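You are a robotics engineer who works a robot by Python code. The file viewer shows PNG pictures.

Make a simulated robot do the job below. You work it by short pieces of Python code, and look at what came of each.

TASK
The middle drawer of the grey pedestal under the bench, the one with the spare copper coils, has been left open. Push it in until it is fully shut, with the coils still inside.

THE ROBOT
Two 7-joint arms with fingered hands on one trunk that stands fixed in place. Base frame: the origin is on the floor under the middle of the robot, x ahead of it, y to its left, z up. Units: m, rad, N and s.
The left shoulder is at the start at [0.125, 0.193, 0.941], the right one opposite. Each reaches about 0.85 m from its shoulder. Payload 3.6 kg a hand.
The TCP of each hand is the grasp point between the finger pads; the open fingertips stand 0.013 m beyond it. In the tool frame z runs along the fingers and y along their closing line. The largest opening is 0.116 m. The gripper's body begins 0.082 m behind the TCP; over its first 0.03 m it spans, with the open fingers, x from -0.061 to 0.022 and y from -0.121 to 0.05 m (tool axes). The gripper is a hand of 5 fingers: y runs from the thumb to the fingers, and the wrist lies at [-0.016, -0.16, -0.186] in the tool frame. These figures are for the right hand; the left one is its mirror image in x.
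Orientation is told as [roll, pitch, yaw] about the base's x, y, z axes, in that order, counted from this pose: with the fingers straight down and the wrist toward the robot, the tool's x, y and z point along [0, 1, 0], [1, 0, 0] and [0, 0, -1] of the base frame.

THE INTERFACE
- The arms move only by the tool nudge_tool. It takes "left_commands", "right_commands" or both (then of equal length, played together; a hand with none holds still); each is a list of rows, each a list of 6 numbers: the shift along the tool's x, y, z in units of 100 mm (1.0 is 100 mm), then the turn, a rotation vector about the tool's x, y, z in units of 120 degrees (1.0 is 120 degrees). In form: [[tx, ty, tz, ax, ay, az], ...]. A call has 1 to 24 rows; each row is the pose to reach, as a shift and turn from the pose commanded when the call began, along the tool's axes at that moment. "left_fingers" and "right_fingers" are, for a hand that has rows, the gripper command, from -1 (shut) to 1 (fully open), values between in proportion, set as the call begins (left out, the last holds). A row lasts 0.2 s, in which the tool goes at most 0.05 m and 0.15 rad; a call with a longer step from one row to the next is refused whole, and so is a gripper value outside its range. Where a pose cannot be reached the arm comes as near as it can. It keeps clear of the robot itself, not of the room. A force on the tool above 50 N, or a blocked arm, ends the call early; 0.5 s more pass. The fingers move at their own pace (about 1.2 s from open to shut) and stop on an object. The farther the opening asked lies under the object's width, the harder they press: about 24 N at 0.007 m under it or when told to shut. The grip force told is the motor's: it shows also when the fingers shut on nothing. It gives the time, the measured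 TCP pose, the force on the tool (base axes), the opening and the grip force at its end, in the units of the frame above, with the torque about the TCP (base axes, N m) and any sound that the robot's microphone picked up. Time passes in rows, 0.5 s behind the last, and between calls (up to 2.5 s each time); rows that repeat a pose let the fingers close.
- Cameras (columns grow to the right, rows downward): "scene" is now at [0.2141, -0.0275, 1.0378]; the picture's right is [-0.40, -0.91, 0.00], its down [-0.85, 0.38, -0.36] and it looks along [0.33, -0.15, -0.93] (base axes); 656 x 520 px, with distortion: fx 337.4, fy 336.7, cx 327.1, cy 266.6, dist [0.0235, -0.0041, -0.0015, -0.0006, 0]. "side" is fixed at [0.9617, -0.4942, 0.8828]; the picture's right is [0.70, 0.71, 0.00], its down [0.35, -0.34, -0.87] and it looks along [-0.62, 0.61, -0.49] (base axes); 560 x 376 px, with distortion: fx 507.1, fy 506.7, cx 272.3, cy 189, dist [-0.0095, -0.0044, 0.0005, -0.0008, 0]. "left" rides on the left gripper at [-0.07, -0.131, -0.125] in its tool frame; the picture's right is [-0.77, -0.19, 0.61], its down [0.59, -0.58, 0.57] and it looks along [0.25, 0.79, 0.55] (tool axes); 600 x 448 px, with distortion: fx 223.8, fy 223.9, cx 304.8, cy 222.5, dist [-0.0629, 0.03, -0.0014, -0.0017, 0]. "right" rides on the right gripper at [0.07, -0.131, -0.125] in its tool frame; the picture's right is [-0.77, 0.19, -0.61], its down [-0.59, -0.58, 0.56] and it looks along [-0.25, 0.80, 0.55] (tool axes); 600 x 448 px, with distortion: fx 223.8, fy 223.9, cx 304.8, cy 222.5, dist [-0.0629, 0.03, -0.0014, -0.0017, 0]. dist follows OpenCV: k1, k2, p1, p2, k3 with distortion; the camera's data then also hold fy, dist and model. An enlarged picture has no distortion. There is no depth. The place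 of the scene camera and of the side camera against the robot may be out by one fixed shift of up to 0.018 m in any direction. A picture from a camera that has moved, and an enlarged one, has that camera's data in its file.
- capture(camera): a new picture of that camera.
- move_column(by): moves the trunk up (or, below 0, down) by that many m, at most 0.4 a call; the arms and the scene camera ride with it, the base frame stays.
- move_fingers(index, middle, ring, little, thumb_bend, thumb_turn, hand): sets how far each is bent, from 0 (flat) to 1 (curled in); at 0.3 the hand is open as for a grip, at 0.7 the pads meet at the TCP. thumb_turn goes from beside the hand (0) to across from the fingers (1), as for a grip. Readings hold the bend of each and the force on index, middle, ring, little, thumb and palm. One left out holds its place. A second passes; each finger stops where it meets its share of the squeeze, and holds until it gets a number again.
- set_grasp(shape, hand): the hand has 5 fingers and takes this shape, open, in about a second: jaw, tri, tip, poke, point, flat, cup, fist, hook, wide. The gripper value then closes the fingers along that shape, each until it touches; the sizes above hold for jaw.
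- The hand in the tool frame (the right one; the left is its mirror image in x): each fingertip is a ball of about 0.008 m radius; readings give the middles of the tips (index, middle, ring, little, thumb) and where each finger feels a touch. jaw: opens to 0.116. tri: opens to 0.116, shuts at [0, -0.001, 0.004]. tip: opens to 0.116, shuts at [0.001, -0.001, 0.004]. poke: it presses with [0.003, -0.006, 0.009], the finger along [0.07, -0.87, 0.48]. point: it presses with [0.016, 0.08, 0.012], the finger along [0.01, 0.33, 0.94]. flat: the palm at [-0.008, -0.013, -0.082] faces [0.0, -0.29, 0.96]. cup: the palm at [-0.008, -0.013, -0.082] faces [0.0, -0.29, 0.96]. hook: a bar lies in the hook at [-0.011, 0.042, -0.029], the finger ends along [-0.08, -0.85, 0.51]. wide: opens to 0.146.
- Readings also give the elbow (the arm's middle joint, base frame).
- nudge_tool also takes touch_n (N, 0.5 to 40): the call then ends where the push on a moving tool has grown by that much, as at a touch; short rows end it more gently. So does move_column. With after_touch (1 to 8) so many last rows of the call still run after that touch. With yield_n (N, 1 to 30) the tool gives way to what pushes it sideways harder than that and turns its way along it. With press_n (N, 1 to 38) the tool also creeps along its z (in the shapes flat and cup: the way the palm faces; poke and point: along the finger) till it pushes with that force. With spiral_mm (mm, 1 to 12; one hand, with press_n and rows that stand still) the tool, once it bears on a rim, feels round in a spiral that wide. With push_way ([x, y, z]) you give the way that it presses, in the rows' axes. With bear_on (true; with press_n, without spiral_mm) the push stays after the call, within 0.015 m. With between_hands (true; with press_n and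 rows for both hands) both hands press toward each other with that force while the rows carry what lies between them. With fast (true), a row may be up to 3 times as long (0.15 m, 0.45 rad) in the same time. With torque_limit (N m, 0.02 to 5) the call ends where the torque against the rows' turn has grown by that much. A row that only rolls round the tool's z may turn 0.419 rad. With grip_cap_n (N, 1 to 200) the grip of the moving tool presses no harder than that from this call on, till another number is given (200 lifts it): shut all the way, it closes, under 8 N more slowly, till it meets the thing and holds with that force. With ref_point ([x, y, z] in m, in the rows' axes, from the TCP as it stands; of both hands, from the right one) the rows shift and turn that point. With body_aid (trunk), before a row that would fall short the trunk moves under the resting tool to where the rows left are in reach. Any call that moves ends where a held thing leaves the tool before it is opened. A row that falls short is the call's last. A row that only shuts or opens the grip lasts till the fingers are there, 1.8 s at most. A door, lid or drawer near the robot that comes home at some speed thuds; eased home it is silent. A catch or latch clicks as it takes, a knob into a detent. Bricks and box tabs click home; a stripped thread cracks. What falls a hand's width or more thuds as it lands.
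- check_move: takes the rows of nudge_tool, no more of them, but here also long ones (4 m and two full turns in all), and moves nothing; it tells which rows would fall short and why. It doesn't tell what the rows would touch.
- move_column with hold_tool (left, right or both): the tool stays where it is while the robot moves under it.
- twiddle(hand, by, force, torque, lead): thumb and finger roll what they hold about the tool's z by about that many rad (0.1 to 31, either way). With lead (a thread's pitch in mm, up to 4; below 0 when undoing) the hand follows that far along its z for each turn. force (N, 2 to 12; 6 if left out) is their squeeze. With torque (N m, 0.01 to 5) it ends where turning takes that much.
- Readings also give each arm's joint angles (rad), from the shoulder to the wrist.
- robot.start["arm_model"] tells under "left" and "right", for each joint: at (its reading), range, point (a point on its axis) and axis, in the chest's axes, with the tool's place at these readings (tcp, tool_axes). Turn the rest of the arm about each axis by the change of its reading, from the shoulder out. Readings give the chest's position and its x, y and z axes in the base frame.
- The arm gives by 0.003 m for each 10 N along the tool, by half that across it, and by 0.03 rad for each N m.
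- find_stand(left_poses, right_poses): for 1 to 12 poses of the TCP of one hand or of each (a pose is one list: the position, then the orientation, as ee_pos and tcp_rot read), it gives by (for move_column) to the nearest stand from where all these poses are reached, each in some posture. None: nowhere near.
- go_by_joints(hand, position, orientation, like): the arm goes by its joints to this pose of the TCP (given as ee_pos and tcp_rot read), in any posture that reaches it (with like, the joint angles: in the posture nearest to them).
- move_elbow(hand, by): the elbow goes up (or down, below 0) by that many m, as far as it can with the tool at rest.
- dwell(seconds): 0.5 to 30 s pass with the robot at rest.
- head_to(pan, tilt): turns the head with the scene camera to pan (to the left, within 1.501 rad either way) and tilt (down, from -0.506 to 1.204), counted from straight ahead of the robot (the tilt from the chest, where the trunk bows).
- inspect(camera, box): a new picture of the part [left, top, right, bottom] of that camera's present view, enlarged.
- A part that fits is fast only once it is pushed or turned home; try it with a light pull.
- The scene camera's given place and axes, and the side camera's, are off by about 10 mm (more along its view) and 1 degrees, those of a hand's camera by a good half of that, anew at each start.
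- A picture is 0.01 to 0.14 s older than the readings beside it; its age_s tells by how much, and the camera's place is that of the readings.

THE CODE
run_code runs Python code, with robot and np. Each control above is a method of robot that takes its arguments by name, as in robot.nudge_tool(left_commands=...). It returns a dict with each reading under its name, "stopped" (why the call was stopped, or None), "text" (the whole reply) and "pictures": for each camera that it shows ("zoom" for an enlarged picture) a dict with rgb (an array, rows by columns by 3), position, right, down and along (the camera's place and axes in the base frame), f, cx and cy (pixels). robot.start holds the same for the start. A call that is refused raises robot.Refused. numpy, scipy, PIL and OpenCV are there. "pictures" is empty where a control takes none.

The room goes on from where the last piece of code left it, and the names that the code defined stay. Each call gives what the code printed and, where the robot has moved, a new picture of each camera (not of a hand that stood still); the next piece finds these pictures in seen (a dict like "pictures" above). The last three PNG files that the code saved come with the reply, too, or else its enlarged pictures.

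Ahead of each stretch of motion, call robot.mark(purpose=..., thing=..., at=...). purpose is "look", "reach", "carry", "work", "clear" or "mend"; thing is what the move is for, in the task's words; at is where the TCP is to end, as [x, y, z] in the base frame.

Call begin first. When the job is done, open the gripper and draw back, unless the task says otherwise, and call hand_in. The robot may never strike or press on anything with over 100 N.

Request:
begin()

```text
The code runs in /workdir/runs/start0.
t: 0.0
left_ee_pos: [0.4706, 0.1859, 0.59]
left_tcp_rot: [0.001, -0.001, 0.001]
left_force: [0.3, 0.0, -0.8]
left_ft_torque: [0.0, -0.01, 0.01]
left_opening: 0.1159
left_finger_force: 0.1
left_shape: jaw
left_bend: [0.3, 0.3, 0.3, 0.3, 0.3, 0.98]
left_finger forces: [0.0, 0.1, 0.1, 0.1, 0.0, 0.0]
left_fingertips: [[-0.0096, 0.0655, 0.005], [0.0101, 0.0653, 0.0053], [0.0282, 0.0657, 0.0008], [0.0435, 0.0656, -0.0201], [0.0006, -0.067, 0.0034]]
left_joint angles: [0.052, 0.246, -0.054, 2.492, 0.038, -1.337, 0.244]
left_elbow: [0.0629, 0.2673, 0.6462]
right_ee_pos: [0.5429, -0.2998, 0.5482]
right_tcp_rot: [-0.003, -0.001, 0.002]
right_force: [0.5, -0.2, 0.3]
right_ft_torque: [0.0, -0.02, -0.04]
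right_opening: 0.1159
right_finger_force: 0.1
right_shape: jaw
right_bend: [0.3, 0.3, 0.3, 0.3, 0.3, 0.98]
right_finger forces: [0.0, 0.0, 0.0, 0.0, 0.0, 0.1]
right_fingertips: [[0.0086, 0.0665, 0.0044], [-0.0099, 0.0661, 0.0046], [-0.0279, 0.0655, -0.0002], [-0.0445, 0.0665, -0.0201], [-0.0003, -0.0667, 0.0049]]
right_joint angles: [0.145, 0.499, 0.173, 2.094, 0.408, -1.061, 0.164]
right_elbow: [0.1062, -0.3436, 0.668]
trunk travel left (down, up): [-0.141, 0.621]
chest position: [0.1056, 0.0, 0.9488]
chest axes: [[0.9362, 0.0004, -0.3516], [-0.0004, 1.0, 0.0001], [0.3516, 0.0001, 0.9362]]
head pan, tilt: [-0.417, 1.201]
at 0 s; pictures: scene, right, left, side
```

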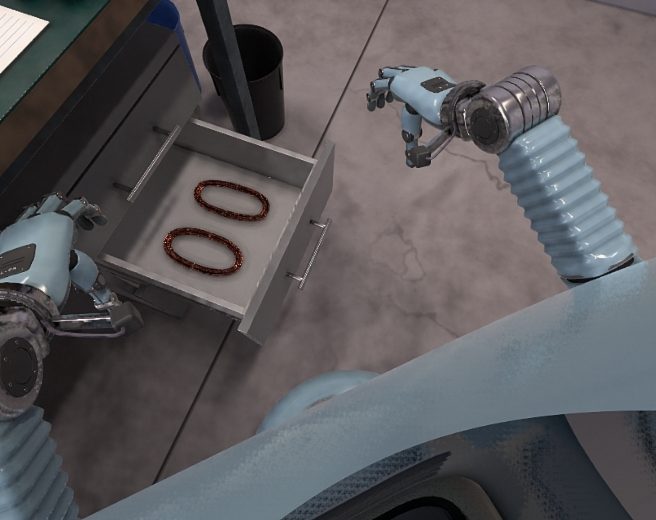

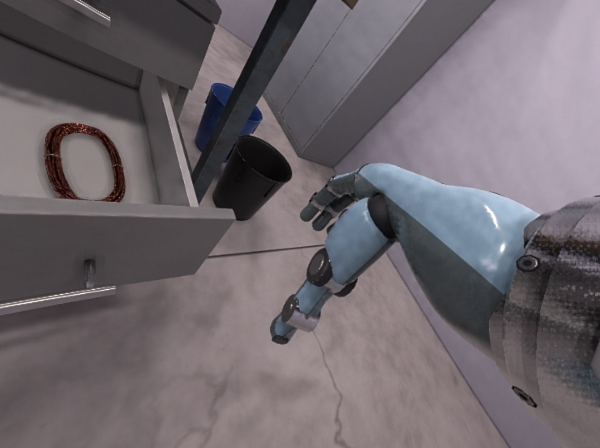

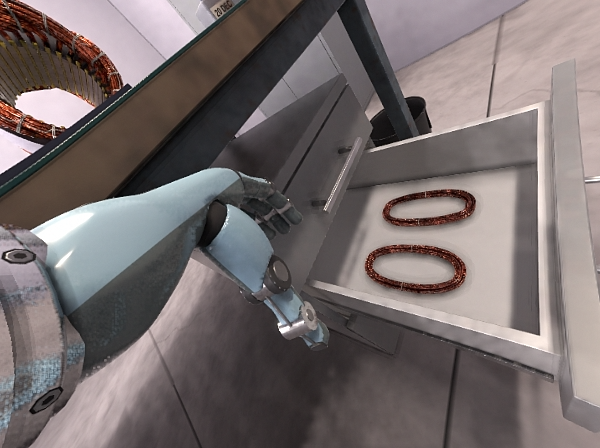

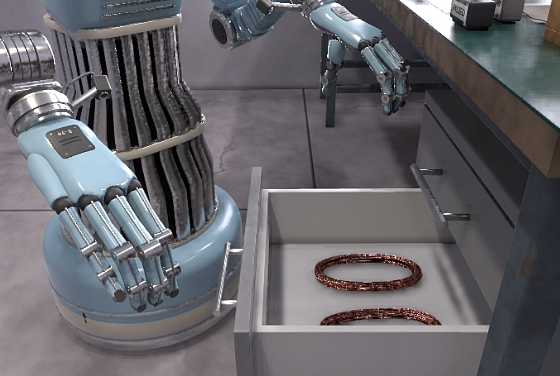

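```python
import numpy as np, cv2
from PIL import Image
print(robot.start.keys())
for k,v in robot.start['pictures'].items():
    print(k,{a:(b if a!='rgb' else b.shape) for a,b in v.items()})
print(robot.start['arm_model'])
P=robot.start['pictures']
for k in ['scene','side','left']:
    im=Image.fromarray(P[k]['rgb']); im.resize((im.width*2,im.height*2),Image.LANCZOS).save(k+'2.png')
```

```text
dict_keys(['stopped', 'text', 't', 'left_ee_pos', 'left_tcp_rot', 'left_force', 'left_ft_torque', 'left_opening', 'left_finger_force', 'left_shape', 'left_bend', 'left_finger forces', 'left_fingertips', 'left_joint angles', 'left_elbow', 'right_ee_pos', 'right_tcp_rot', 'right_force', 'right_ft_torque', 'right_opening', 'right_finger_force', 'right_shape', 'right_bend', 'right_finger forces', 'right_fingertips', 'right_joint angles', 'right_elbow', 'trunk travel left (down, up)', 'chest position', 'chest axes', 'head pan, tilt', 'pictures', 'arm_model'])
scene {'position': array([ 0.2141, -0.0275,  1.0378]), 'right': array([-0.4042, -0.9147,  0.    ]), 'down': array([-0.8526,  0.3768, -0.3621]), 'along': array([ 0.3311, -0.1464, -0.9322]), 'f': 337.4, 'cx': 327.1, 'cy': 266.6, 'fy': 336.7, 'dist': array([ 0.0235, -0.0041, -0.0015, -0.0006,  0.    ]), 'model': 'radial', 'age_s': 0.039, 'rgb': (520, 656, 3)}
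right {'position': array([ 0.4113, -0.2315,  0.6736]), 'right': array([ 0.1873, -0.7682,  0.6122]), 'down': array([-0.5765, -0.5905, -0.5648]), 'along': array([ 0.7954, -0.2472, -0.5535]), 'f': 223.8, 'cx': 304.8, 'cy': 222.5, 'fy': 223.9, 'dist': array([-0.0629,  0.03  , -0.0014, -0.0017,  0.    ]), 'model': 'radial', 'age_s': 0.046, 'rgb': (448, 600, 3)}
left {'position': array([0.3388, 0.1151, 0.7164]), 'right': array([-0.1869, -0.7688, -0.6115]), 'down': array([-0.5768,  0.5898, -0.5652]), 'along': array([ 0.7952,  0.2471, -0.5537]), 'f': 223.8, 'cx': 304.8, 'cy': 222.5, 'fy': 223.9, 'dist': array([-0.0629,  0.03  , -0.0014, -0.0017,  0.    ]), 'model': 'radial', 'age_s': 0.03, 'rgb': (448, 600, 3)}
side {'position': array([ 0.9617, -0.4942,  0.8828]), 'right': array([0.7012, 0.7129, 0.    ]), 'down': array([ 0.3471, -0.3414, -0.8735]), 'along': array([-0.6227,  0.6125, -0.4869]), 'f': 507.1, 'cx': 272.3, 'cy': 189.0, 'fy': 506.7, 'dist': array([-0.0095, -0.0044,  0.0005, -0.0008,  0.    ]), 'model': 'radial', 'age_s': 0.123, 'rgb': (376, 560, 3)}
{'left': {'at': [0.05219, 0.24609, -0.05376, 2.49268, 0.03787, -1.33675, 0.24382], 'range': [[-1.15192, 2.96706], [-0.40143, 2.56563], [-2.56563, 2.56563], [0.03491, 2.51327], [-2.86234, 2.86234], [-2.00713, 2.00713], [-3.00197, 3.00197]], 'point': [[0.0197, 0.1247, 0.0], [0.0207, 0.1927, 0.0], [0.0256, 0.2154, -0.0907], [0.0662, 0.2666, -0.3011], [0.1419, 0.2477, -0.2441], [0.2517, 0.2017, -0.0886], [0.3029, 0.2017, -0.1087]], 'axis': [[0.0001, -0.9554, -0.2954], [0.9986, -0.0154, 0.0501], [-0.0524, -0.2431, 0.9686], [-0.0565, -0.9677, -0.2459], [-0.5608, 0.2345, -0.7941], [-0.0878, -0.9705, -0.2246], [-0.9309, -0.0003, 0.3652]], 'slides': [False, False, False, False, False, False, False], 'tcp': [0.4671, 0.1856, -0.2068],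 'tool_axes': [[-0.0004, 1.0, -0.0001], [0.9362, 0.0004, 0.3516], [0.3516, 0.0, -0.9362]]}, 'right': {'at': [0.14556, 0.49864, 0.17226, 2.09387, 0.40841, -1.06081, 0.16458], 'range': [[-1.15192, 2.96706], [-0.40143, 2.56563], [-2.56563, 2.56563], [0.03491, 2.51327], [-2.86234, 2.86234], [-2.00713, 2.00713], [-3.00197, 3.00197]], 'point': [[0.0197, -0.1245, 0.0], [0.0226, -0.1925, 0.0002], [0.0359, -0.2369, -0.081], [0.0953, -0.3439, -0.2643], [0.1839, -0.3443, -0.2256], [0.3345, -0.3161, -0.1036], [0.3857, -0.3162, -0.1237]], 'axis': [[-0.0001, -0.9553, 0.2956], [-0.9894, -0.0429, -0.139], [0.1425, -0.4753, -0.8682], [-0.1979, -0.8731, 0.4455], [0.7689, 0.1436, 0.623], [0.0599, -0.9863, 0.1534], [0.9309, -0.0003, -0.3653]], 'slides': [False, False, False, False, False, False, False], 'tcp': [0.5499, -0.3, -0.2218], 'tool_axes': [[0.0, 1.0, -0.0009], [0.9362, 0.0003, 0.3514], [0.3514, -0.0008, -0.9362]]}}
at 0 s; pictures: scene2.png, side2.png, left2.png
```

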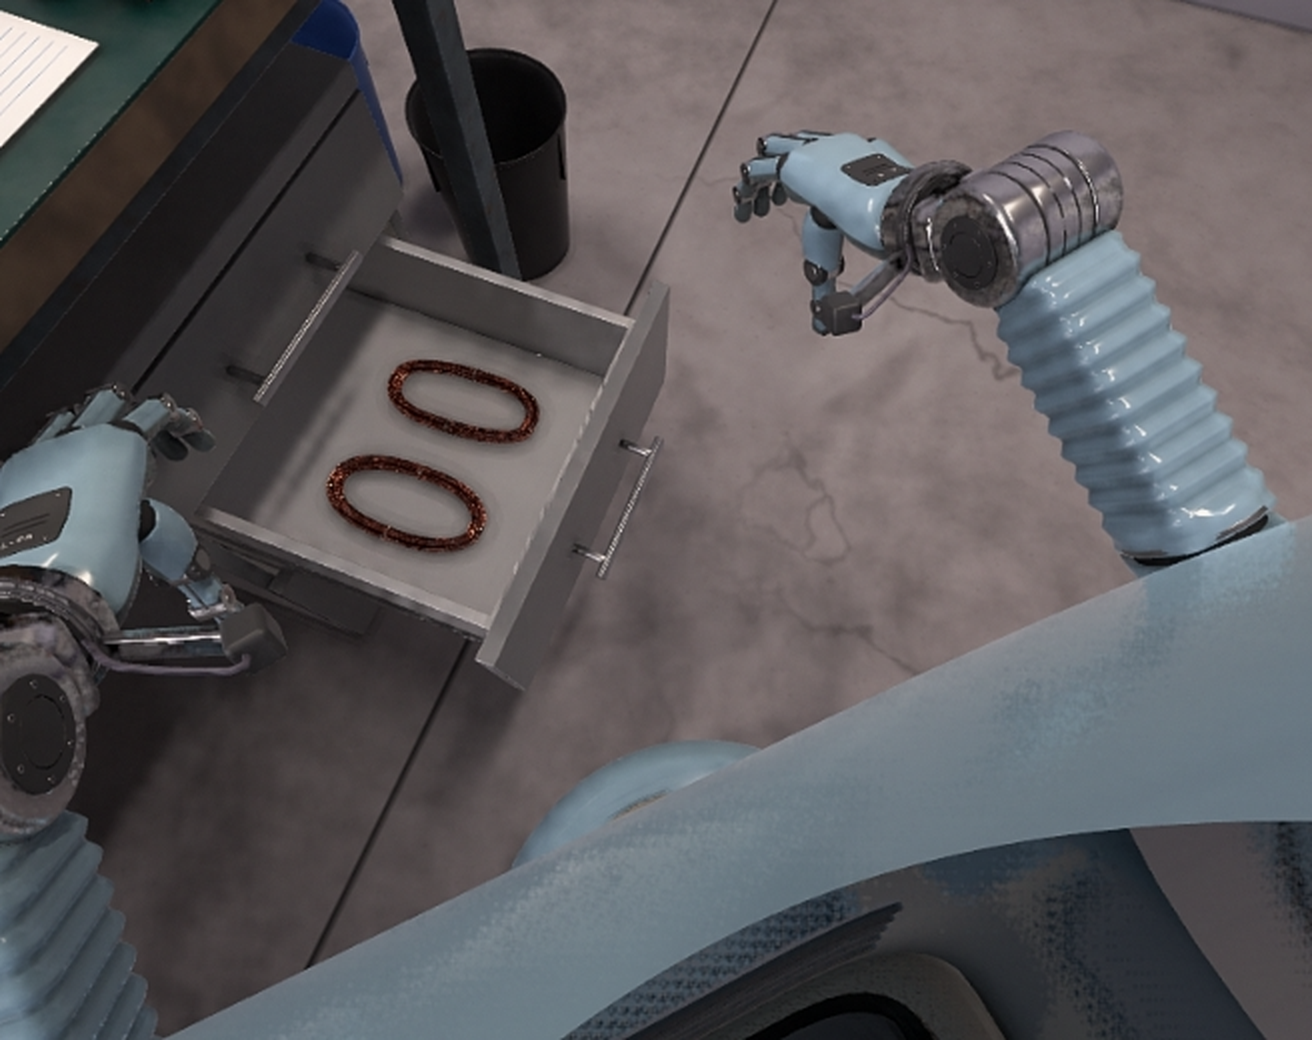

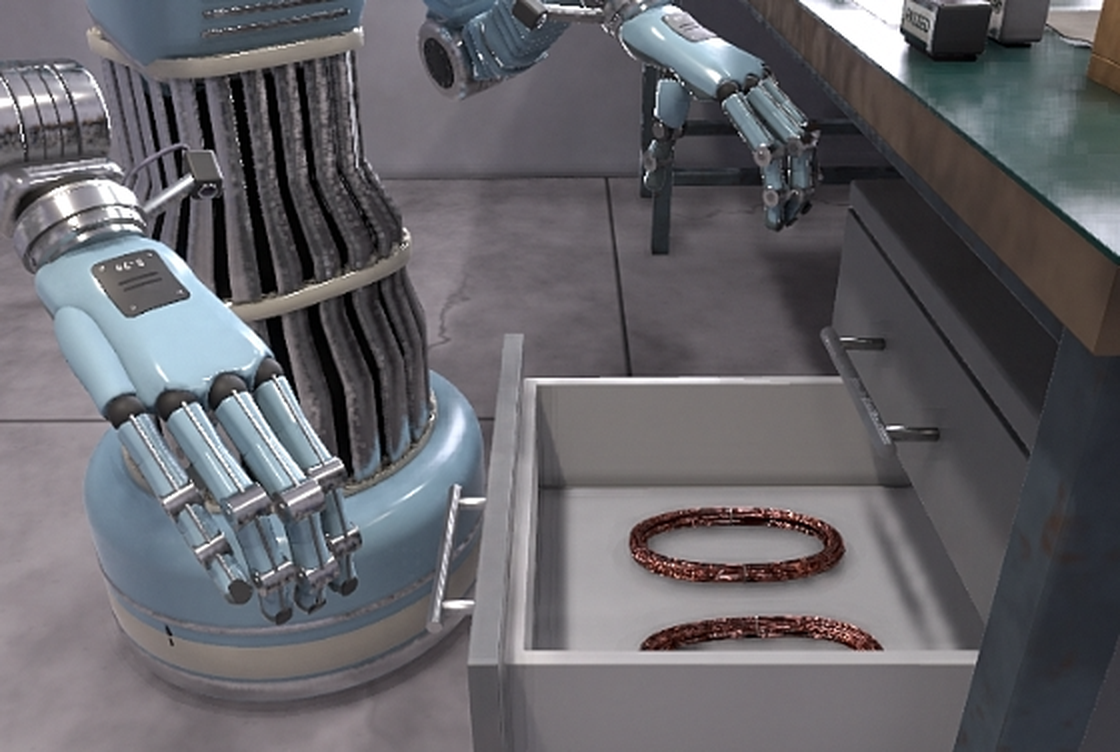

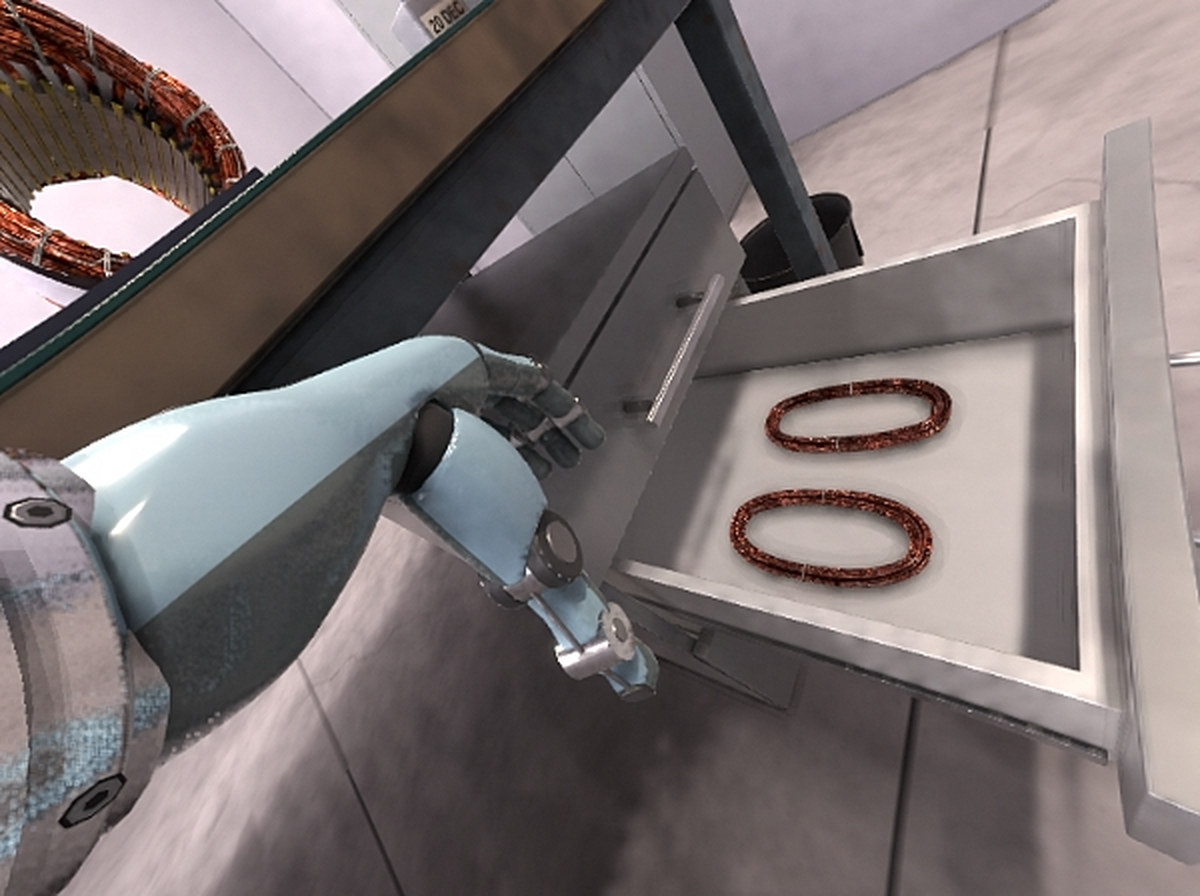

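```python
Z={}
Z['scene']=robot.inspect(camera='scene',box=[200,120,380,360])['pictures']['zoom']
Z['side']=robot.inspect(camera='side',box=[170,140,350,376])['pictures']['zoom']
Z['right']=robot.inspect(camera='right',box=[0,150,260,340])['pictures']['zoom']
for k,v in Z.items():
    print(k,{a:(b if a!='rgb' else b.shape) for a,b in v.items()})
    Image.fromarray(v['rgb']).save('z_'+k+'.png')
```

```text
scene {'position': array([ 0.2141, -0.0275,  1.0378]), 'right': array([-0.4042, -0.9147,  0.    ]), 'down': array([-0.8526,  0.3768, -0.3621]), 'along': array([ 0.3311, -0.1464, -0.9322]), 'f': 733.8, 'cx': 408.1, 'cy': 317.5, 'age_s': 0.039, 'rgb': (521, 656, 3)}
side {'position': array([ 0.9617, -0.4942,  0.8828]), 'right': array([0.7012, 0.7129, 0.    ]), 'down': array([ 0.3471, -0.3414, -0.8735]), 'along': array([-0.6227,  0.6125, -0.4869]), 'f': 805.3, 'cx': 299.4, 'cy': 77.9, 'age_s': 0.123, 'rgb': (375, 560, 3)}
right {'position': array([ 0.4113, -0.2315,  0.6736]), 'right': array([ 0.1873, -0.7682,  0.6122]), 'down': array([-0.5765, -0.5905, -0.5648]), 'along': array([ 0.7954, -0.2472, -0.5535]), 'f': 510.6, 'cx': 700.8, 'cy': 169.3, 'age_s': 0.046, 'rgb': (447, 600, 3)}
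at 0 s; pictures: z_scene.png, z_side.png, z_right.png
```

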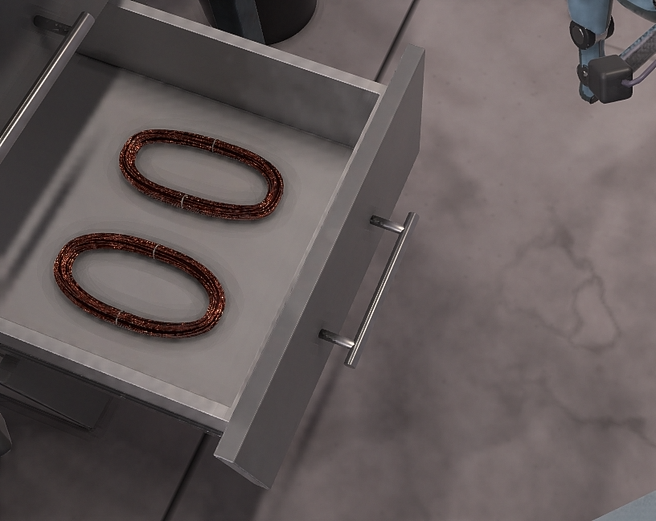

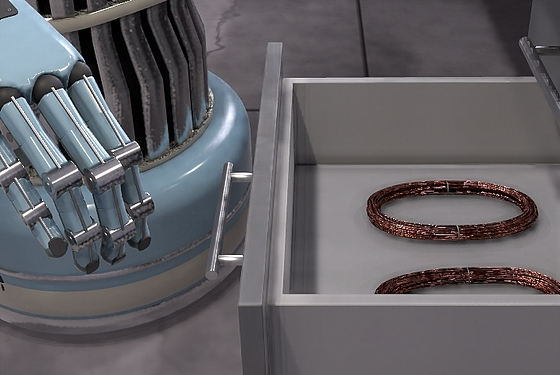

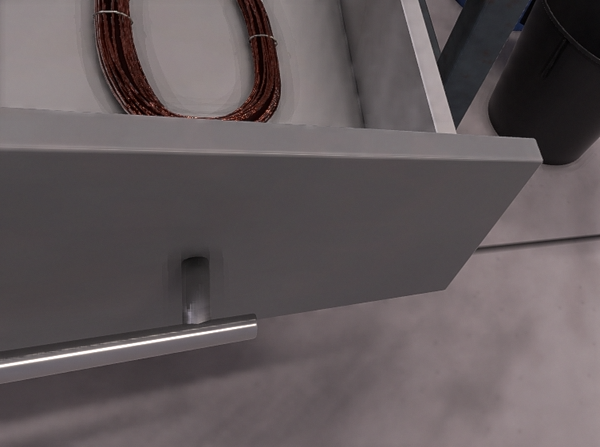

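```python
def ray(c,uv):
    K=np.array([[c['f'],0,c['cx']],[0,c.get('fy',c['f']),c['cy']],[0,0,1.]])
    d=np.array(c.get('dist',np.zeros(5)),float)
    x,y=cv2.undistortPoints(np.array([[uv]],float),K,d)[0,0]
    r=x*c['right']+y*c['down']+c['along']
    return np.array(c['position']),r/np.linalg.norm(r)
def tri(obs):
    A=np.zeros((3,3));b=np.zeros(3);R=[ray(c,uv) for c,uv in obs]
    for o,r in R:
        M=np.eye(3)-np.outer(r,r);A+=M;b+=M@o
    p=np.linalg.solve(A,b)
    return p.round(4),[round(float(np.linalg.norm(np.cross(p-o,r))),4) for o,r in R]
def proj(c,p):
    q=np.array(p)-c['position']
    v=np.array([[q@c['right'],q@c['down'],q@c['along']]])
    K=np.array([[c['f'],0,c['cx']],[0,c.get('fy',c['f']),c['cy']],[0,0,1.]])
    return cv2.projectPoints(v,np.zeros(3),np.zeros(3),K,np.array(c.get('dist',np.zeros(5)),float))[0][0,0]
def atz(c,uv,z):
    o,r=ray(c,uv);return (o+r*(z-o[2])/r[2]).round(4)
S,D,Rr,L=Z['scene'],Z['side'],Z['right'],P['left']
print('far top outer',tri([(S,(424,49)),(D,(238,305)),(Rr,(542,161)),(L,(575,59))]))
print('far top inner',tri([(S,(411,44)),(D,(263,305)),(Rr,(534,139)),(L,(552,66))]))
print('near top outer',tri([(S,(235,461)),(D,(267,42))]))
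print('near top inner',tri([(S,(215,454)),(D,(282,42)),(L,(574,397))]))
print('far bottom outer',tri([(S,(418,152)),(Rr,(446,289))]))
print('handle far',tri([(S,(413,214)),(D,(211,277)),(Rr,(256,326))]))
print('handle near',tri([(S,(350,365)),(D,(230,164))]))
print('post far base',tri([(S,(373,220)),(Rr,(196,264))]))
print('top handle far',tri([(P['scene'],(178.5,127)),(P['side'],(444,224)),(L,(359.5,138))]))
print('top handle near',tri([(P['scene'],(129.5,200)),(P['side'],(413,165)),(L,(325,211))]))
print('ped top far',tri([(P['scene'],(175,30)),(L,(343,74))]))
print('top drawer far top',tri([(P['scene'],(179,45)),(L,(348,84))]))
print('box far corner at ped',tri([(P['scene'],(193,119)),(L,(365,150))]))
print('box near corner at ped',tri([(P['scene'],(102,253)),(L,(308,279))]))
```

```text
far top outer (array([ 0.6405, -0.2318,  0.4627]), [0.0248, 0.008, 0.0105, 0.0161])
far top inner (array([ 0.6527, -0.2208,  0.4633]), [0.0241, 0.0075, 0.0116, 0.015])
near top outer (array([0.3582, 0.0509, 0.4769]), [0.002, 0.002])
near top inner (array([0.3622, 0.0731, 0.4696]), [0.0125, 0.004, 0.0126])
far bottom outer (array([ 0.6275, -0.2305,  0.3279]), [0.0162, 0.0162])
handle far (array([ 0.5288, -0.1772,  0.39  ]), [0.0135, 0.0021, 0.0141])
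handle near (array([ 0.4203, -0.0616,  0.3961]), [0.001, 0.001])
post far base (array([ 0.534 , -0.1396,  0.4003]), [0.0132, 0.0132])
top handle far (array([0.7384, 0.0391, 0.5323]), [0.0199, 0.0077, 0.0177])
top handle near (array([0.619 , 0.1562, 0.5333]), [0.0191, 0.006, 0.0168])
ped top far (array([ 0.9582, -0.0335,  0.571 ]), [0.0066, 0.0066])
top drawer far top (array([ 0.949 , -0.0296,  0.5478]), [0.007, 0.007])
box far corner at ped (array([0.9622, 0.014 , 0.3609]), [0.003, 0.003])
box near corner at ped (array([0.724 , 0.3375, 0.2958]), [0.0069, 0.0069])
at 0 s; pictures: none, as the robot has not moved
```

```python
Z['left1']=robot.inspect(camera='left',box=[300,40,600,264])['pictures']['zoom']
Z['left2']=robot.inspect(camera='left',box=[300,224,600,448])['pictures']['zoom']
Z['scene2']=robot.inspect(camera='scene',box=[60,10,280,300])['pictures']['zoom']
for k in ['left1','left2','scene2']:
    im=Image.fromarray(Z[k]['rgb']); im.resize((im.width*2,im.height*2),Image.LANCZOS).save('z_'+k+'.png')
```

```text
at 0 s; pictures: z_left1.png, z_left2.png, z_scene2.png
```

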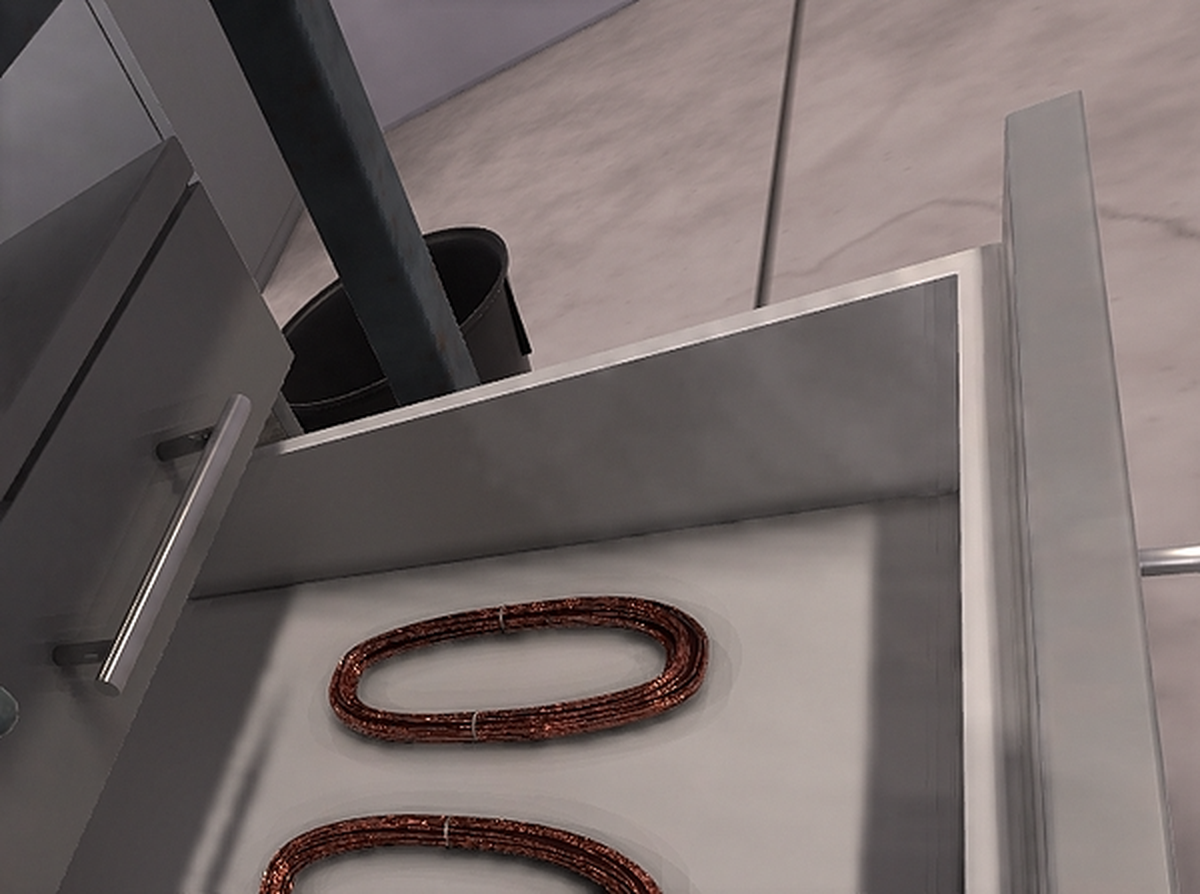

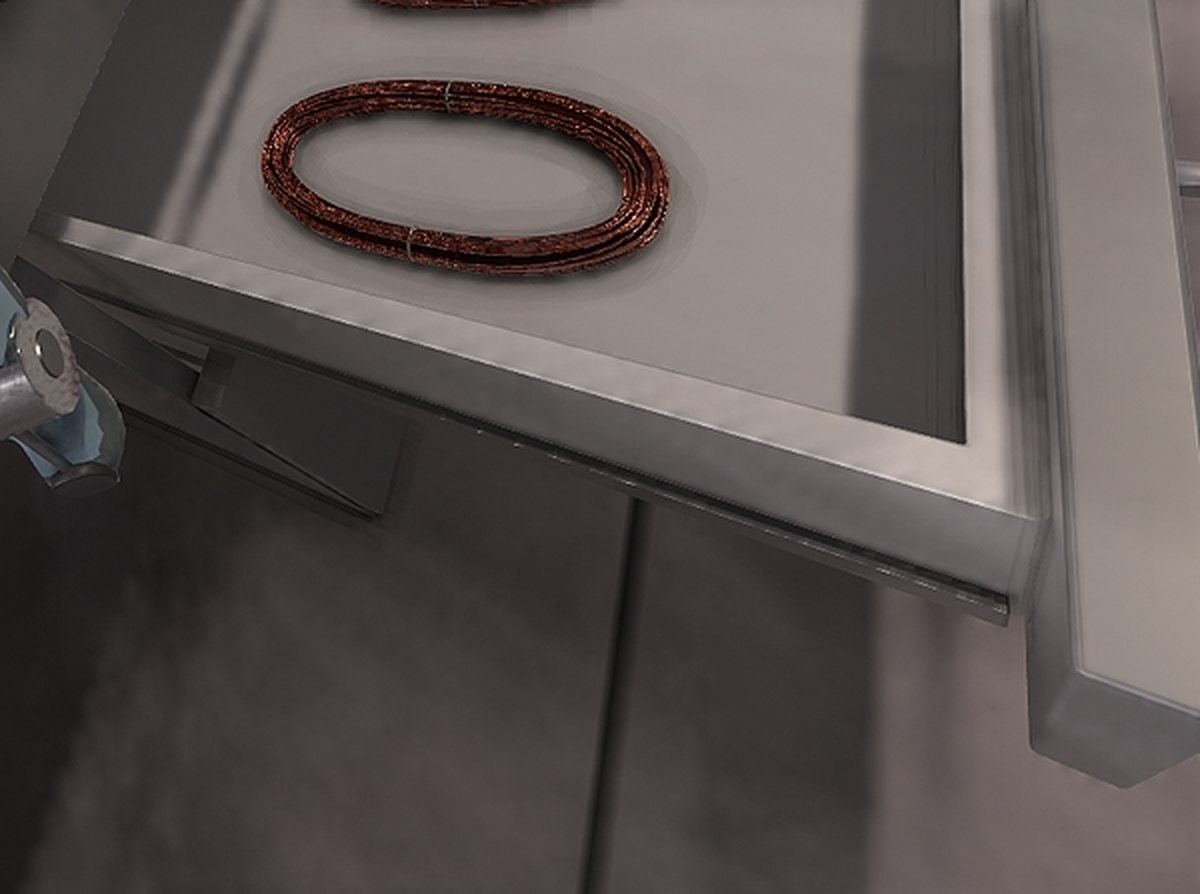

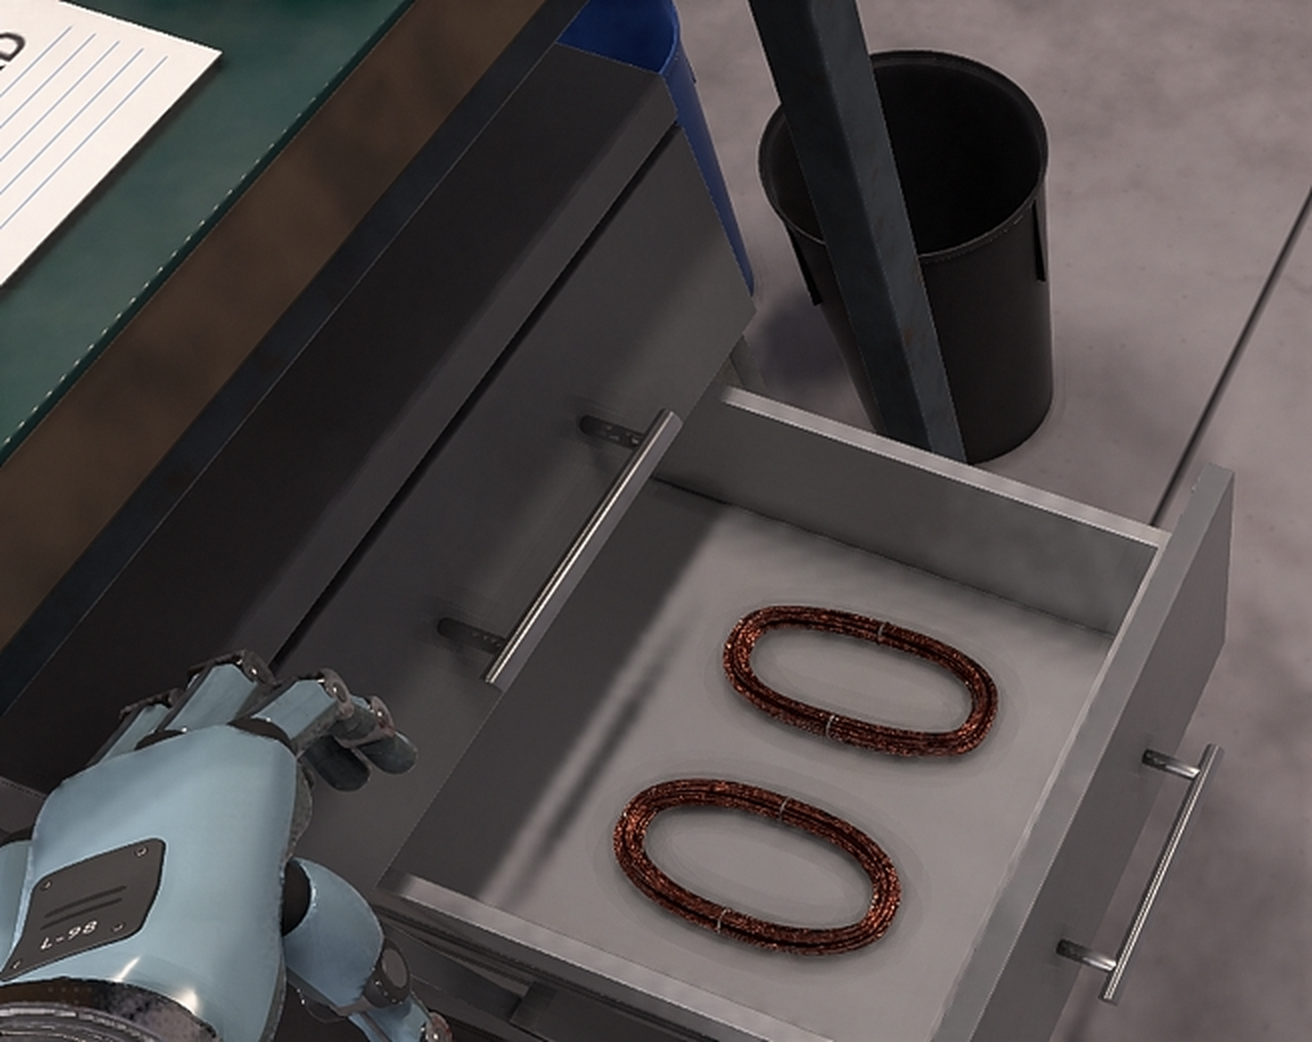

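```python
from scipy.optimize import least_squares
from scipy.spatial.transform import Rotation as Rot
R0=np.array([[0,1,0],[1,0,0],[0,0,-1.]]).T
def Rtool(rpy): return Rot.from_euler('xyz',rpy).as_matrix()@R0
st=robot.start
tipL=np.array(st['left_ee_pos'])+np.array(st['left_fingertips'])@Rtool(st['left_tcp_rot']).T
tipR=np.array(st['right_ee_pos'])+np.array(st['right_fingertips'])@Rtool(st['right_tcp_rot']).T
h=lambda x,y:((x-.5)/2,(y-.5)/2)
L1,L2,S2=Z['left1'],Z['left2'],Z['scene2']
obs=[('fto','scene',S,(424,49)),('fto','side',D,(238,305)),('fto','right',Rr,(542,161)),('fto','left',L1,h(1081,91)),
('fti','scene',S,(411,44)),('fti','side',D,(263,305)),('fti','right',Rr,(534,139)),('fti','left',L1,h(1006,116)),
('nto','scene',S,(234,461)),('nto','side',D,(267,42)),
('nti','scene',S,(215,454)),('nti','side',D,(282,42)),('nti','left',L2,h(1075,672)),
('fbo','scene',S,(418,152)),('fbo','right',Rr,(446,289)),
('nbo','scene',S,(270,489)),('nbo','left',L2,h(1125,788)),('nbi','left',L2,h(1030,745)),
('hf','scene',S,(413,214)),('hf','side',D,(211,276)),('hf','right',Rr,(256,326)),
('hn','scene',S,(350,365)),('hn','side',D,(230,164)),
('thf','scene',S2,h(672,414)),('thf','side',P['side'],h(888,450)),('thf','left',L1,h(241,400)),
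('thn','scene',S2,h(494,684)),('thn','side',P['side'],h(826,332)),('thn','left',L1,h(108,688)),
('tft','scene',S2,h(680,122)),('tft','left',L1,h(200,182)),
('tfb','scene',S2,h(756,312)),('tfb','left',L1,h(294,356)),
('tnt','side',P['side'],h(848,208)),
('c1','scene',S2,h(882,630)),('c1','left',L1,h(503,614)),
('c2','scene',S2,h(832,725)),('c2','left',L1,h(475,722)),('c2','side',D,(466,270)),
('c3','scene',S2,h(784,806)),('c3','left',L2,h(448,92)),('c3','side',D,(459,228)),
('c4','scene',S2,h(722,919)),('c4','left',L2,h(409,240)),('c4','side',D,(447,183)),
('c1','right',Rr,(262,37)),('c2','right',Rr,(113,13)),
('bi','scene',S2,h(1158,546)),('bi','left',L1,h(957,274)),('bi','side',D,(282,293)),
('bn','left',L2,h(966,444)),('bn','side',D,(293,83)),
('Li','scene',S2,h(398,752)),('Lm','scene',S2,h(348,772)),
('Ri','side',D,(141,240)),('Rm','side',D,(114,254)),('Rr','side',D,(87,259)),('Rl','side',D,(55,245)),
]
cams=['scene','side','left','right']
free=['c1','c2','c3','c4','bi','bn']
def model(x):
    ox,oy,th,W,T,zt,zb,H,Lh,zh,Dd,dz=x[:12]
    u=np.array([np.cos(th),np.sin(th),0]);v=np.array([-np.sin(th),np.cos(th),0]);o=np.array([ox,oy,0])
    f=lambda a,b,c:o+a*u+b*v+np.array([0,0,c])
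    m=dict(fto=f(0,-W/2,zt),fti=f(T,-W/2,zt),nto=f(0,W/2,zt),nti=f(T,W/2,zt),fbo=f(0,-W/2,zb),nbo=f(0,W/2,zb),nbi=f(T,W/2,zb),
      hf=f(-H,-Lh/2,zh),hn=f(-H,Lh/2,zh),thf=f(Dd-H,-Lh/2,zh+dz),thn=f(Dd-H,Lh/2,zh+dz),tft=f(Dd,-W/2,zt+dz),tfb=f(Dd,-W/2,zb+dz),tnt=f(Dd,W/2,zt+dz),
      Li=tipL[0],Lm=tipL[1],Ri=tipR[0],Rm=tipR[1],Rr=tipR[2],Rl=tipR[3])
    for i,k in enumerate(free): m[k]=x[36+3*i:39+3*i]
    return m
def fix(c,name,x):
    i=cams.index(name);d=x[12+6*i:18+6*i];Q=Rot.from_rotvec(d[3:]).as_matrix()
    c2=dict(c);c2['position']=c['position']+d[:3]
    for k in ['right','down','along']:c2[k]=Q@c[k]
    return c2
def res(x):
    m=model(x);r=[]
    for k,n,c,uv in obs:
        s=3 if k[0] in 'LR' else 1.5
        r+=list((proj(fix(c,n,x),m[k])-uv)/s)
    for i,n in enumerate(cams):
        sp,sr=(0.012,0.012) if i<2 else (0.004,0.007)
        d=x[12+6*i:18+6*i];r+=list(d[:3]/sp)+list(d[3:]/sr)
    return np.array(r)
x0=np.r_[0.5,-0.09,0.78,0.4,0.018,0.47,0.32,0.035,0.16,0.395,0.3,0.15,np.zeros(24),np.tile([0.6,0.05,0.35],6)]
sol=least_squares(res,x0,loss='soft_l1');X=sol.x
print(dict(zip('ox,oy,th,W,T,zt,zb,H,Lh,zh,D,dz'.split(','),X[:12].round(4))))
print(X[12:36].reshape(4,6).round(4))
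r=res(X)
for i,o in enumerate(obs):
    if np.abs(r[2*i:2*i+2]).max()>1.3: print(o[0],o[1],r[2*i:2*i+2].round(1))
print(np.sqrt(np.diag(np.linalg.inv(sol.jac.T@sol.jac)))[:12].round(4))
print({k:v.round(3) for k,v in model(X).items()})
```

```text
{'ox': np.float64(0.4826), 'oy': np.float64(-0.0842), 'th': np.float64(0.7831), 'W': np.float64(0.4136), 'T': np.float64(0.0168), 'zt': np.float64(0.4563), 'zb': np.float64(0.2996), 'H': np.float64(0.0388), 'Lh': np.float64(0.169), 'zh': np.float64(0.3733), 'D': np.float64(0.2985), 'dz': np.float64(0.1437)}
[[-0.0104  0.021  -0.0219 -0.0168  0.0211 -0.0086]
 [ 0.0027  0.0054 -0.0059 -0.0144  0.0103  0.0033]
 [-0.0064 -0.0039  0.0019 -0.013   0.0029 -0.0033]
 [-0.0072  0.0001  0.003   0.0035 -0.0031  0.0006]]
fti scene [-1.7  0.3]
fbo scene [ 0.5 -5. ]
fbo right [ 3.8 -4.9]
nbo scene [-2.  -0.5]
hf scene [ 1.3 -0.9]
hf side [ 0.5 -2.1]
thf scene [1.3 0.7]
tft scene [ -4.8 -14.7]
tft left [ -7.9 -16.6]
tfb scene [3.7 8.5]
tfb left [4.1 7.6]
tnt side [ 0.8 -9.4]
[0.0019 0.0016 0.0048 0.002  0.0006 0.0022 0.0087 0.0011 0.0016 0.0031
 0.0022 0.0029]
{'fto': array([ 0.629, -0.231,  0.456]), 'fti': array([ 0.64 , -0.219,  0.456]), 'nto': array([0.337, 0.062, 0.456]), 'nti': array([0.349, 0.074, 0.456]), 'fbo': array([ 0.629, -0.231,  0.3  ]), 'nbo': array([0.337, 0.062, 0.3  ]), 'nbi': array([0.349, 0.074, 0.3  ]), 'hf': array([ 0.515, -0.171,  0.373]), 'hn': array([ 0.396, -0.052,  0.373]), 'thf': array([0.726, 0.039, 0.517]), 'thn': array([0.607, 0.159, 0.517]), 'tft': array([ 0.84, -0.02,  0.6 ]), 'tfb': array([ 0.84 , -0.02 ,  0.443]), 'tnt': array([0.548, 0.273, 0.6  ]), 'Li': array([0.536, 0.176, 0.585]), 'Lm': array([0.536, 0.196, 0.585]), 'Ri': array([ 0.609, -0.291,  0.544]), 'Rm': array([ 0.609, -0.31 ,  0.544]), 'Rr': array([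 0.608, -0.328,  0.549]), 'Rl': array([ 0.609, -0.344,  0.568]), 'c1': array([ 0.7  , -0.017,  0.328]), 'c2': array([0.649, 0.034, 0.328]), 'c3': array([0.605, 0.08 , 0.327]), 'c4': array([0.549, 0.136, 0.327]), 'bi': array([ 0.62 , -0.18 ,  0.427]), 'bn': array([0.387, 0.053, 0.427])}
at 0 s; pictures: none, as the robot has not moved
```

```python
model0=model
def model(x):
    m=model0(x)
    for k in ['tft','tnt']: m[k]=m[k]+[0,0,x[54]]
    m['tfb']=m['tfb']+[0,0,x[55]]
    return m
sol=least_squares(res,np.r_[X[:54],0,0],loss='soft_l1');X=sol.x
print(dict(zip('ox,oy,th,W,T,zt,zb,H,Lh,zh,D,dz'.split(','),X[:12].round(4).tolist())),X[54:])
print(X[12:36].reshape(4,6).round(4))
r=res(X)
for i,o in enumerate(obs):
    if np.abs(r[2*i:2*i+2]).max()>1.3: print(o[0],o[1],r[2*i:2*i+2].round(1))
print({k:v.round(3).tolist() for k,v in model(X).items()})
ox,oy,th=X[:3]
u=np.array([np.cos(th),np.sin(th),0]);v=np.array([-np.sin(th),np.cos(th),0]);o=np.array([ox,oy,0]);ez=np.array([0,0,1.])
loc=lambda p:np.array([(p-o)@u,(p-o)@v,p[2]]).round(3)
wor=lambda a,b,c:o+a*u+b*v+c*ez
cs,cd,cl,cr=[fix(P[n],n,X) for n in cams]
# bench edge (top of green mat), leg
for name,c,pts in [('scene',cs,[(0,123),(110,0)]),('side',cd,[(390,0),(560,122)]),('left',cl,[(0,192),(245,0)])]:
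    for z in [0.72,0.76,0.8]:
        print(name,z,[loc(atz(c,p,z)).tolist() for p in pts])
print('left hand',loc(np.array(st['left_ee_pos'])),[loc(p).tolist() for p in tipL])
print('right hand',loc(np.array(st['right_ee_pos'])),[loc(p).tolist() for p in tipR])
print('base',loc(np.zeros(3)),'shoulders',loc(np.array([.125,.193,.941])),loc(np.array([.125,-.193,.941])))
print('leg',tri([(fix(S2,'scene',X),h(963,461)),(cd,(480,375))]))
```

```text
{'ox': 0.4813, 'oy': -0.0833, 'th': 0.7839, 'W': 0.4134, 'T': 0.0168, 'zt': 0.4548, 'zb': 0.281, 'H': 0.0388, 'Lh': 0.1679, 'zh': 0.3683, 'D': 0.2983, 'dz': 0.1494} [-0.02961119  0.02923324]
[[-0.0077  0.0157 -0.0194 -0.0081  0.0291 -0.0061]
 [-0.0006  0.0061 -0.0052 -0.0125  0.0033  0.0051]
 [-0.0076 -0.0045  0.0028 -0.0064  0.0042 -0.0032]
 [-0.0093  0.0006  0.0038  0.0055  0.0018 -0.0006]]
fti scene [-2.  -0.3]
{'fto': [0.627, -0.23, 0.455], 'fti': [0.639, -0.218, 0.455], 'nto': [0.335, 0.063, 0.455], 'nti': [0.347, 0.075, 0.455], 'fbo': [0.627, -0.23, 0.281], 'nbo': [0.335, 0.063, 0.281], 'nbi': [0.347, 0.075, 0.281], 'hf': [0.513, -0.17, 0.368], 'hn': [0.395, -0.051, 0.368], 'thf': [0.724, 0.041, 0.518], 'thn': [0.606, 0.159, 0.518], 'tft': [0.839, -0.019, 0.575], 'tfb': [0.839, -0.019, 0.46], 'tnt': [0.547, 0.274, 0.575], 'Li': [0.536, 0.176, 0.585], 'Lm': [0.536, 0.196, 0.585], 'Ri': [0.609, -0.291, 0.544], 'Rm': [0.609, -0.31, 0.544], 'Rr': [0.608, -0.328, 0.549], 'Rl': [0.609, -0.344, 0.568], 'c1': [0.698, -0.015, 0.326], 'c2': [0.647, 0.036, 0.326], 'c3': [0.604, 0.082, 0.326], 'c4': [0.548, 0.138, 0.325], 'bi': [0.618, -0.179, 0.425], 'bn': [0.386, 0.054, 0.424]}
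scene 0.72 [[0.269, 0.117, 0.72], [0.27, -0.092, 0.72]]
scene 0.76 [[0.213, 0.134, 0.76], [0.214, -0.047, 0.76]]
scene 0.8 [[0.158, 0.151, 0.8], [0.159, -0.001, 0.8]]
side 0.72 [[0.254, 0.358, 0.72], [0.281, -0.237, 0.72]]
side 0.76 [[0.203, 0.109, 0.76], [0.223, -0.336, 0.76]]
side 0.8 [[0.153, -0.141, 0.8], [0.166, -0.434, 0.8]]
left 0.72 [[0.035, 0.243, 0.72], [0.035, 0.238, 0.72]]
left 0.76 [[0.227, 0.251, 0.76], [0.231, -0.003, 0.76]]
left 0.8 [[0.419, 0.258, 0.8], [0.427, -0.244, 0.8]]
left hand [0.182 0.198 0.59 ] [[0.222, 0.145, 0.585], [0.236, 0.159, 0.585], [0.249, 0.172, 0.589], [0.26, 0.183, 0.61], [0.135, 0.246, 0.587]]
right hand [-0.109 -0.197  0.548] [[-0.056, -0.238, 0.544], [-0.069, -0.25, 0.544], [-0.082, -0.263, 0.549], [-0.093, -0.275, 0.568], [-0.157, -0.15, 0.543]]
base [-0.282  0.399  0.   ] shoulders [-0.057  0.447  0.941] [-0.33   0.174  0.941]
leg (array([ 0.8069, -0.0744,  0.3818]), [0.0494, 0.0494])
at 0 s; pictures: none, as the robot has not moved
```

```python
cmd={'p':np.array(st['right_ee_pos']),'R':Rtool(st['right_tcp_rot'])}
def rows_of(poses,base=None):
    b=base or cmd
    return [list(map(float,np.r_[b['R'].T@(p-b['p'])/0.1,Rot.from_matrix(b['R'].T@R).as_rotvec()/np.radians(120)])) for p,R in poses]
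def pose_for(contact_tool,cw,rpy):
    R=Rtool(np.radians(rpy));return cw-R@np.array(contact_tool),R
cands={
 'fist handle':([-0.01,0.028,-0.055],(-0.045,0.02,0.368),[0,0,45]),
 'fist handle p15':([-0.01,0.028,-0.06],(-0.045,0.03,0.368),[0,15,45]),
 'fist face':([-0.01,0.028,-0.055],(0,0.03,0.42),[0,0,45]),
 'jaw back face':([-0.01,0.075,-0.03],(0,0.03,0.42),[0,0,45]),
 'jaw back handle':([-0.01,0.07,-0.03],(-0.045,0.02,0.368),[0,0,45]),
 'jaw back handle p15':([-0.01,0.07,-0.04],(-0.045,0.02,0.368),[0,15,45]),
 'flat tips':([0,0.136,-0.035],(0,0.03,0.42),[0,-10,45]),
 'flat tips0':([0,0.136,-0.035],(0,0.03,0.42),[0,0,45]),
 'point':([0.016,0.08,0.012],(0,0.03,0.42),[0,-35,45]),
}
for k,(ct,c,rpy) in cands.items():
    ps=[pose_for(ct,wor(c[0]+s,c[1],c[2]),rpy) for s in [-0.04,0,0.1,0.2,0.25,0.28,0.31]]
    r=robot.check_move(right_commands=rows_of(ps))
    print(k,'->',r['text'][:600])
    f=robot.find_stand(right_poses=[list(map(float,np.r_[p,np.radians(rpy)])) for p,R in ps])
    print('   ',f['text'][:300])
```

```text
fist handle -> right hand would fall short: row 7 (row 7: the arm is stretched; short by 0.011 m and 0.0 rad; the last pose is in reach with the trunk moved by -0.05 m; with body_aid the robot looks for a place from which the rows are in reach)
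right fingertips at the last pose, as now bent (base frame): [[0.668, 0.158, 0.308], [0.682, 0.145, 0.308], [0.695, 0.132, 0.313], [0.706, 0.121, 0.333], [0.581, 0.058, 0.309]]
    by: -0.1
fist handle p15 -> right hand would fall short: row 7 (row 7: the arm is stretched; short by 0.006 m and 0.0 rad; the last pose is in reach with the trunk moved by -0.05 m; with body_aid the robot looks for a place from which the rows are in reach)
right fingertips at the last pose, as now bent (base frame): [[0.648, 0.153, 0.296], [0.662, 0.139, 0.296], [0.676, 0.127, 0.301], [0.691, 0.12, 0.32], [0.564, 0.056, 0.331]]
    by: -0.1
fist face -> every row is in reach
right fingertips at the last pose, as now bent (base frame): [[0.693, 0.197, 0.36], [0.707, 0.184, 0.36], [0.719, 0.171, 0.365], [0.731, 0.159, 0.385], [0.605, 0.097, 0.361]]
    by: -0.1
jaw back face -> every row is in reach
right fingertips at the last pose, as now bent (base frame): [[0.66, 0.164, 0.385], [0.673, 0.15, 0.385], [0.686, 0.138, 0.39], [0.697, 0.126, 0.41], [0.572, 0.064, 0.386]]
    by: -0.1
jaw back handle -> every row is in reach
right fingertips at the last pose, as now bent (base frame): [[0.639, 0.129, 0.333], [0.652, 0.115, 0.333], [0.665, 0.102, 0.338], [0.676, 0.091, 0.358], [0.551, 0.028, 0.334]]
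    by: -0.1
jaw back handle p15 -> every row is in reach
right fingertips at the last pose, as now bent (base frame): [[0.631, 0.12, 0.326], [0.644, 0.107, 0.326], [0.658, 0.095, 0.331], [0.673, 0.087, 0.35], [0.546, 0.024, 0.361]]
    by: -0.1
flat tips -> every row is in reach
right fingertips at the last pose, as now bent (base frame): [[0.63, 0.119, 0.369], [0.643, 0.106, 0.369], [0.655, 0.092, 0.374], [0.664, 0.079, 0.393], [0.543, 0.02, 0.347]]
    by: -0.1
flat tips0 -> every row is in reach
right fingertips at the last pose, as now bent (base frame): [[0.624, 0.114, 0.38], [0.637, 0.1, 0.38], [0.65, 0.087, 0.385], [0.661, 0.076, 0.405], [0.536, 0.013, 0.381]]
    by: -0.1
point -> right hand would fall short: row 7 (row 7: the arm is stretched; short by 0.016 m and 0.0 rad; the last pose is in reach with the trunk moved by -0.05 m; with body_aid the robot looks for a place from which the rows are in reach)
right fingertips at the last pose, as now bent (base frame): [[0.674, 0.141, 0.418], [0.687, 0.127, 0.418], [0.698, 0.112, 0.422], [0.701, 0.093, 0.438], [0.603, 0.057, 0.342]]
    by: -0.1
at 0 s; pictures: scene, side
```

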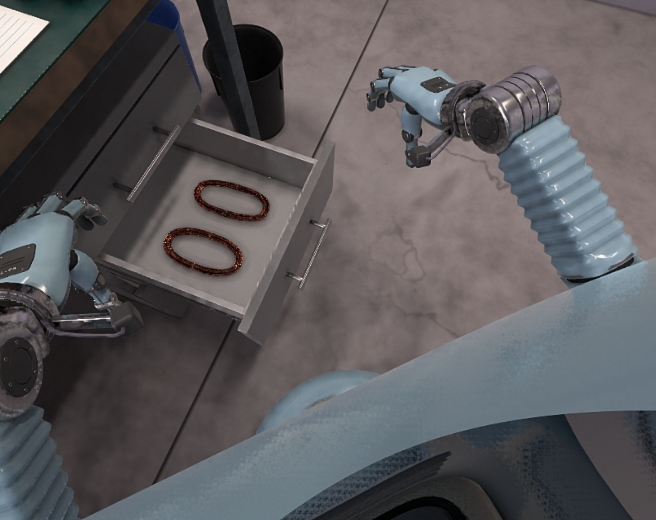

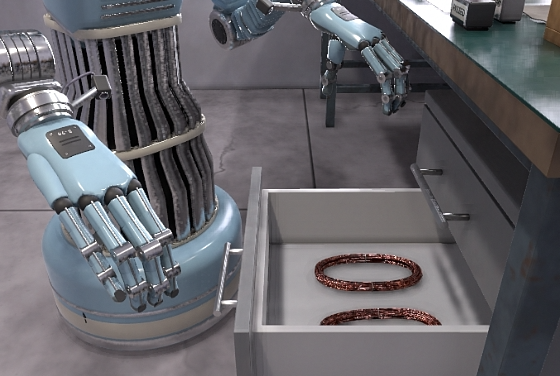

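```python
pts={'index':(0.009,[(265,372),(325,472),(345,543),(345,583)]),'middle':(-0.01,[(228,388),(300,497),(316,572),(310,598)]),'ring':(-0.028,[(175,402),(243,503),(270,577),(278,610)]),'little':(-0.046,[(122,408),(178,497),(212,547),(238,590)])}
for k,(xt,ps) in pts.items():
    out=[]
    for p in ps:
        oo,r=ray(cd,h(*p));y=cmd['p'][1]+xt;w=oo+r*(y-oo[1])/r[1]
        out.append((cmd['R'].T@(w-cmd['p'])).round(3).tolist())
    print(k,out)
z=robot.inspect(camera='side',box=[290,0,440,130])['pictures']['zoom']
im=Image.fromarray(z['rgb']); im.resize((im.width*2,im.height*2),Image.LANCZOS).save('a.png')
z=robot.inspect(camera='side',box=[0,60,200,330])['pictures']['zoom']
im=Image.fromarray(z['rgb']); im.resize((im.width*2,im.height*2),Image.LANCZOS).save('b.png')
```

```text
index [[0.009, 0.02, -0.095], [0.009, 0.064, -0.059], [0.009, 0.073, -0.022], [0.009, 0.068, 0.007]]
middle [[-0.01, 0.019, -0.094], [-0.01, 0.072, -0.058], [-0.01, 0.076, -0.017], [-0.01, 0.066, 0.006]]
ring [[-0.028, -0.002, -0.085], [-0.028, 0.052, -0.054], [-0.028, 0.065, -0.018], [-0.028, 0.067, 0.001]]
little [[-0.046, -0.022, -0.081], [-0.046, 0.024, -0.052], [-0.046, 0.051, -0.038], [-0.046, 0.07, -0.024]]
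at 0 s; pictures: a.png, b.png
```

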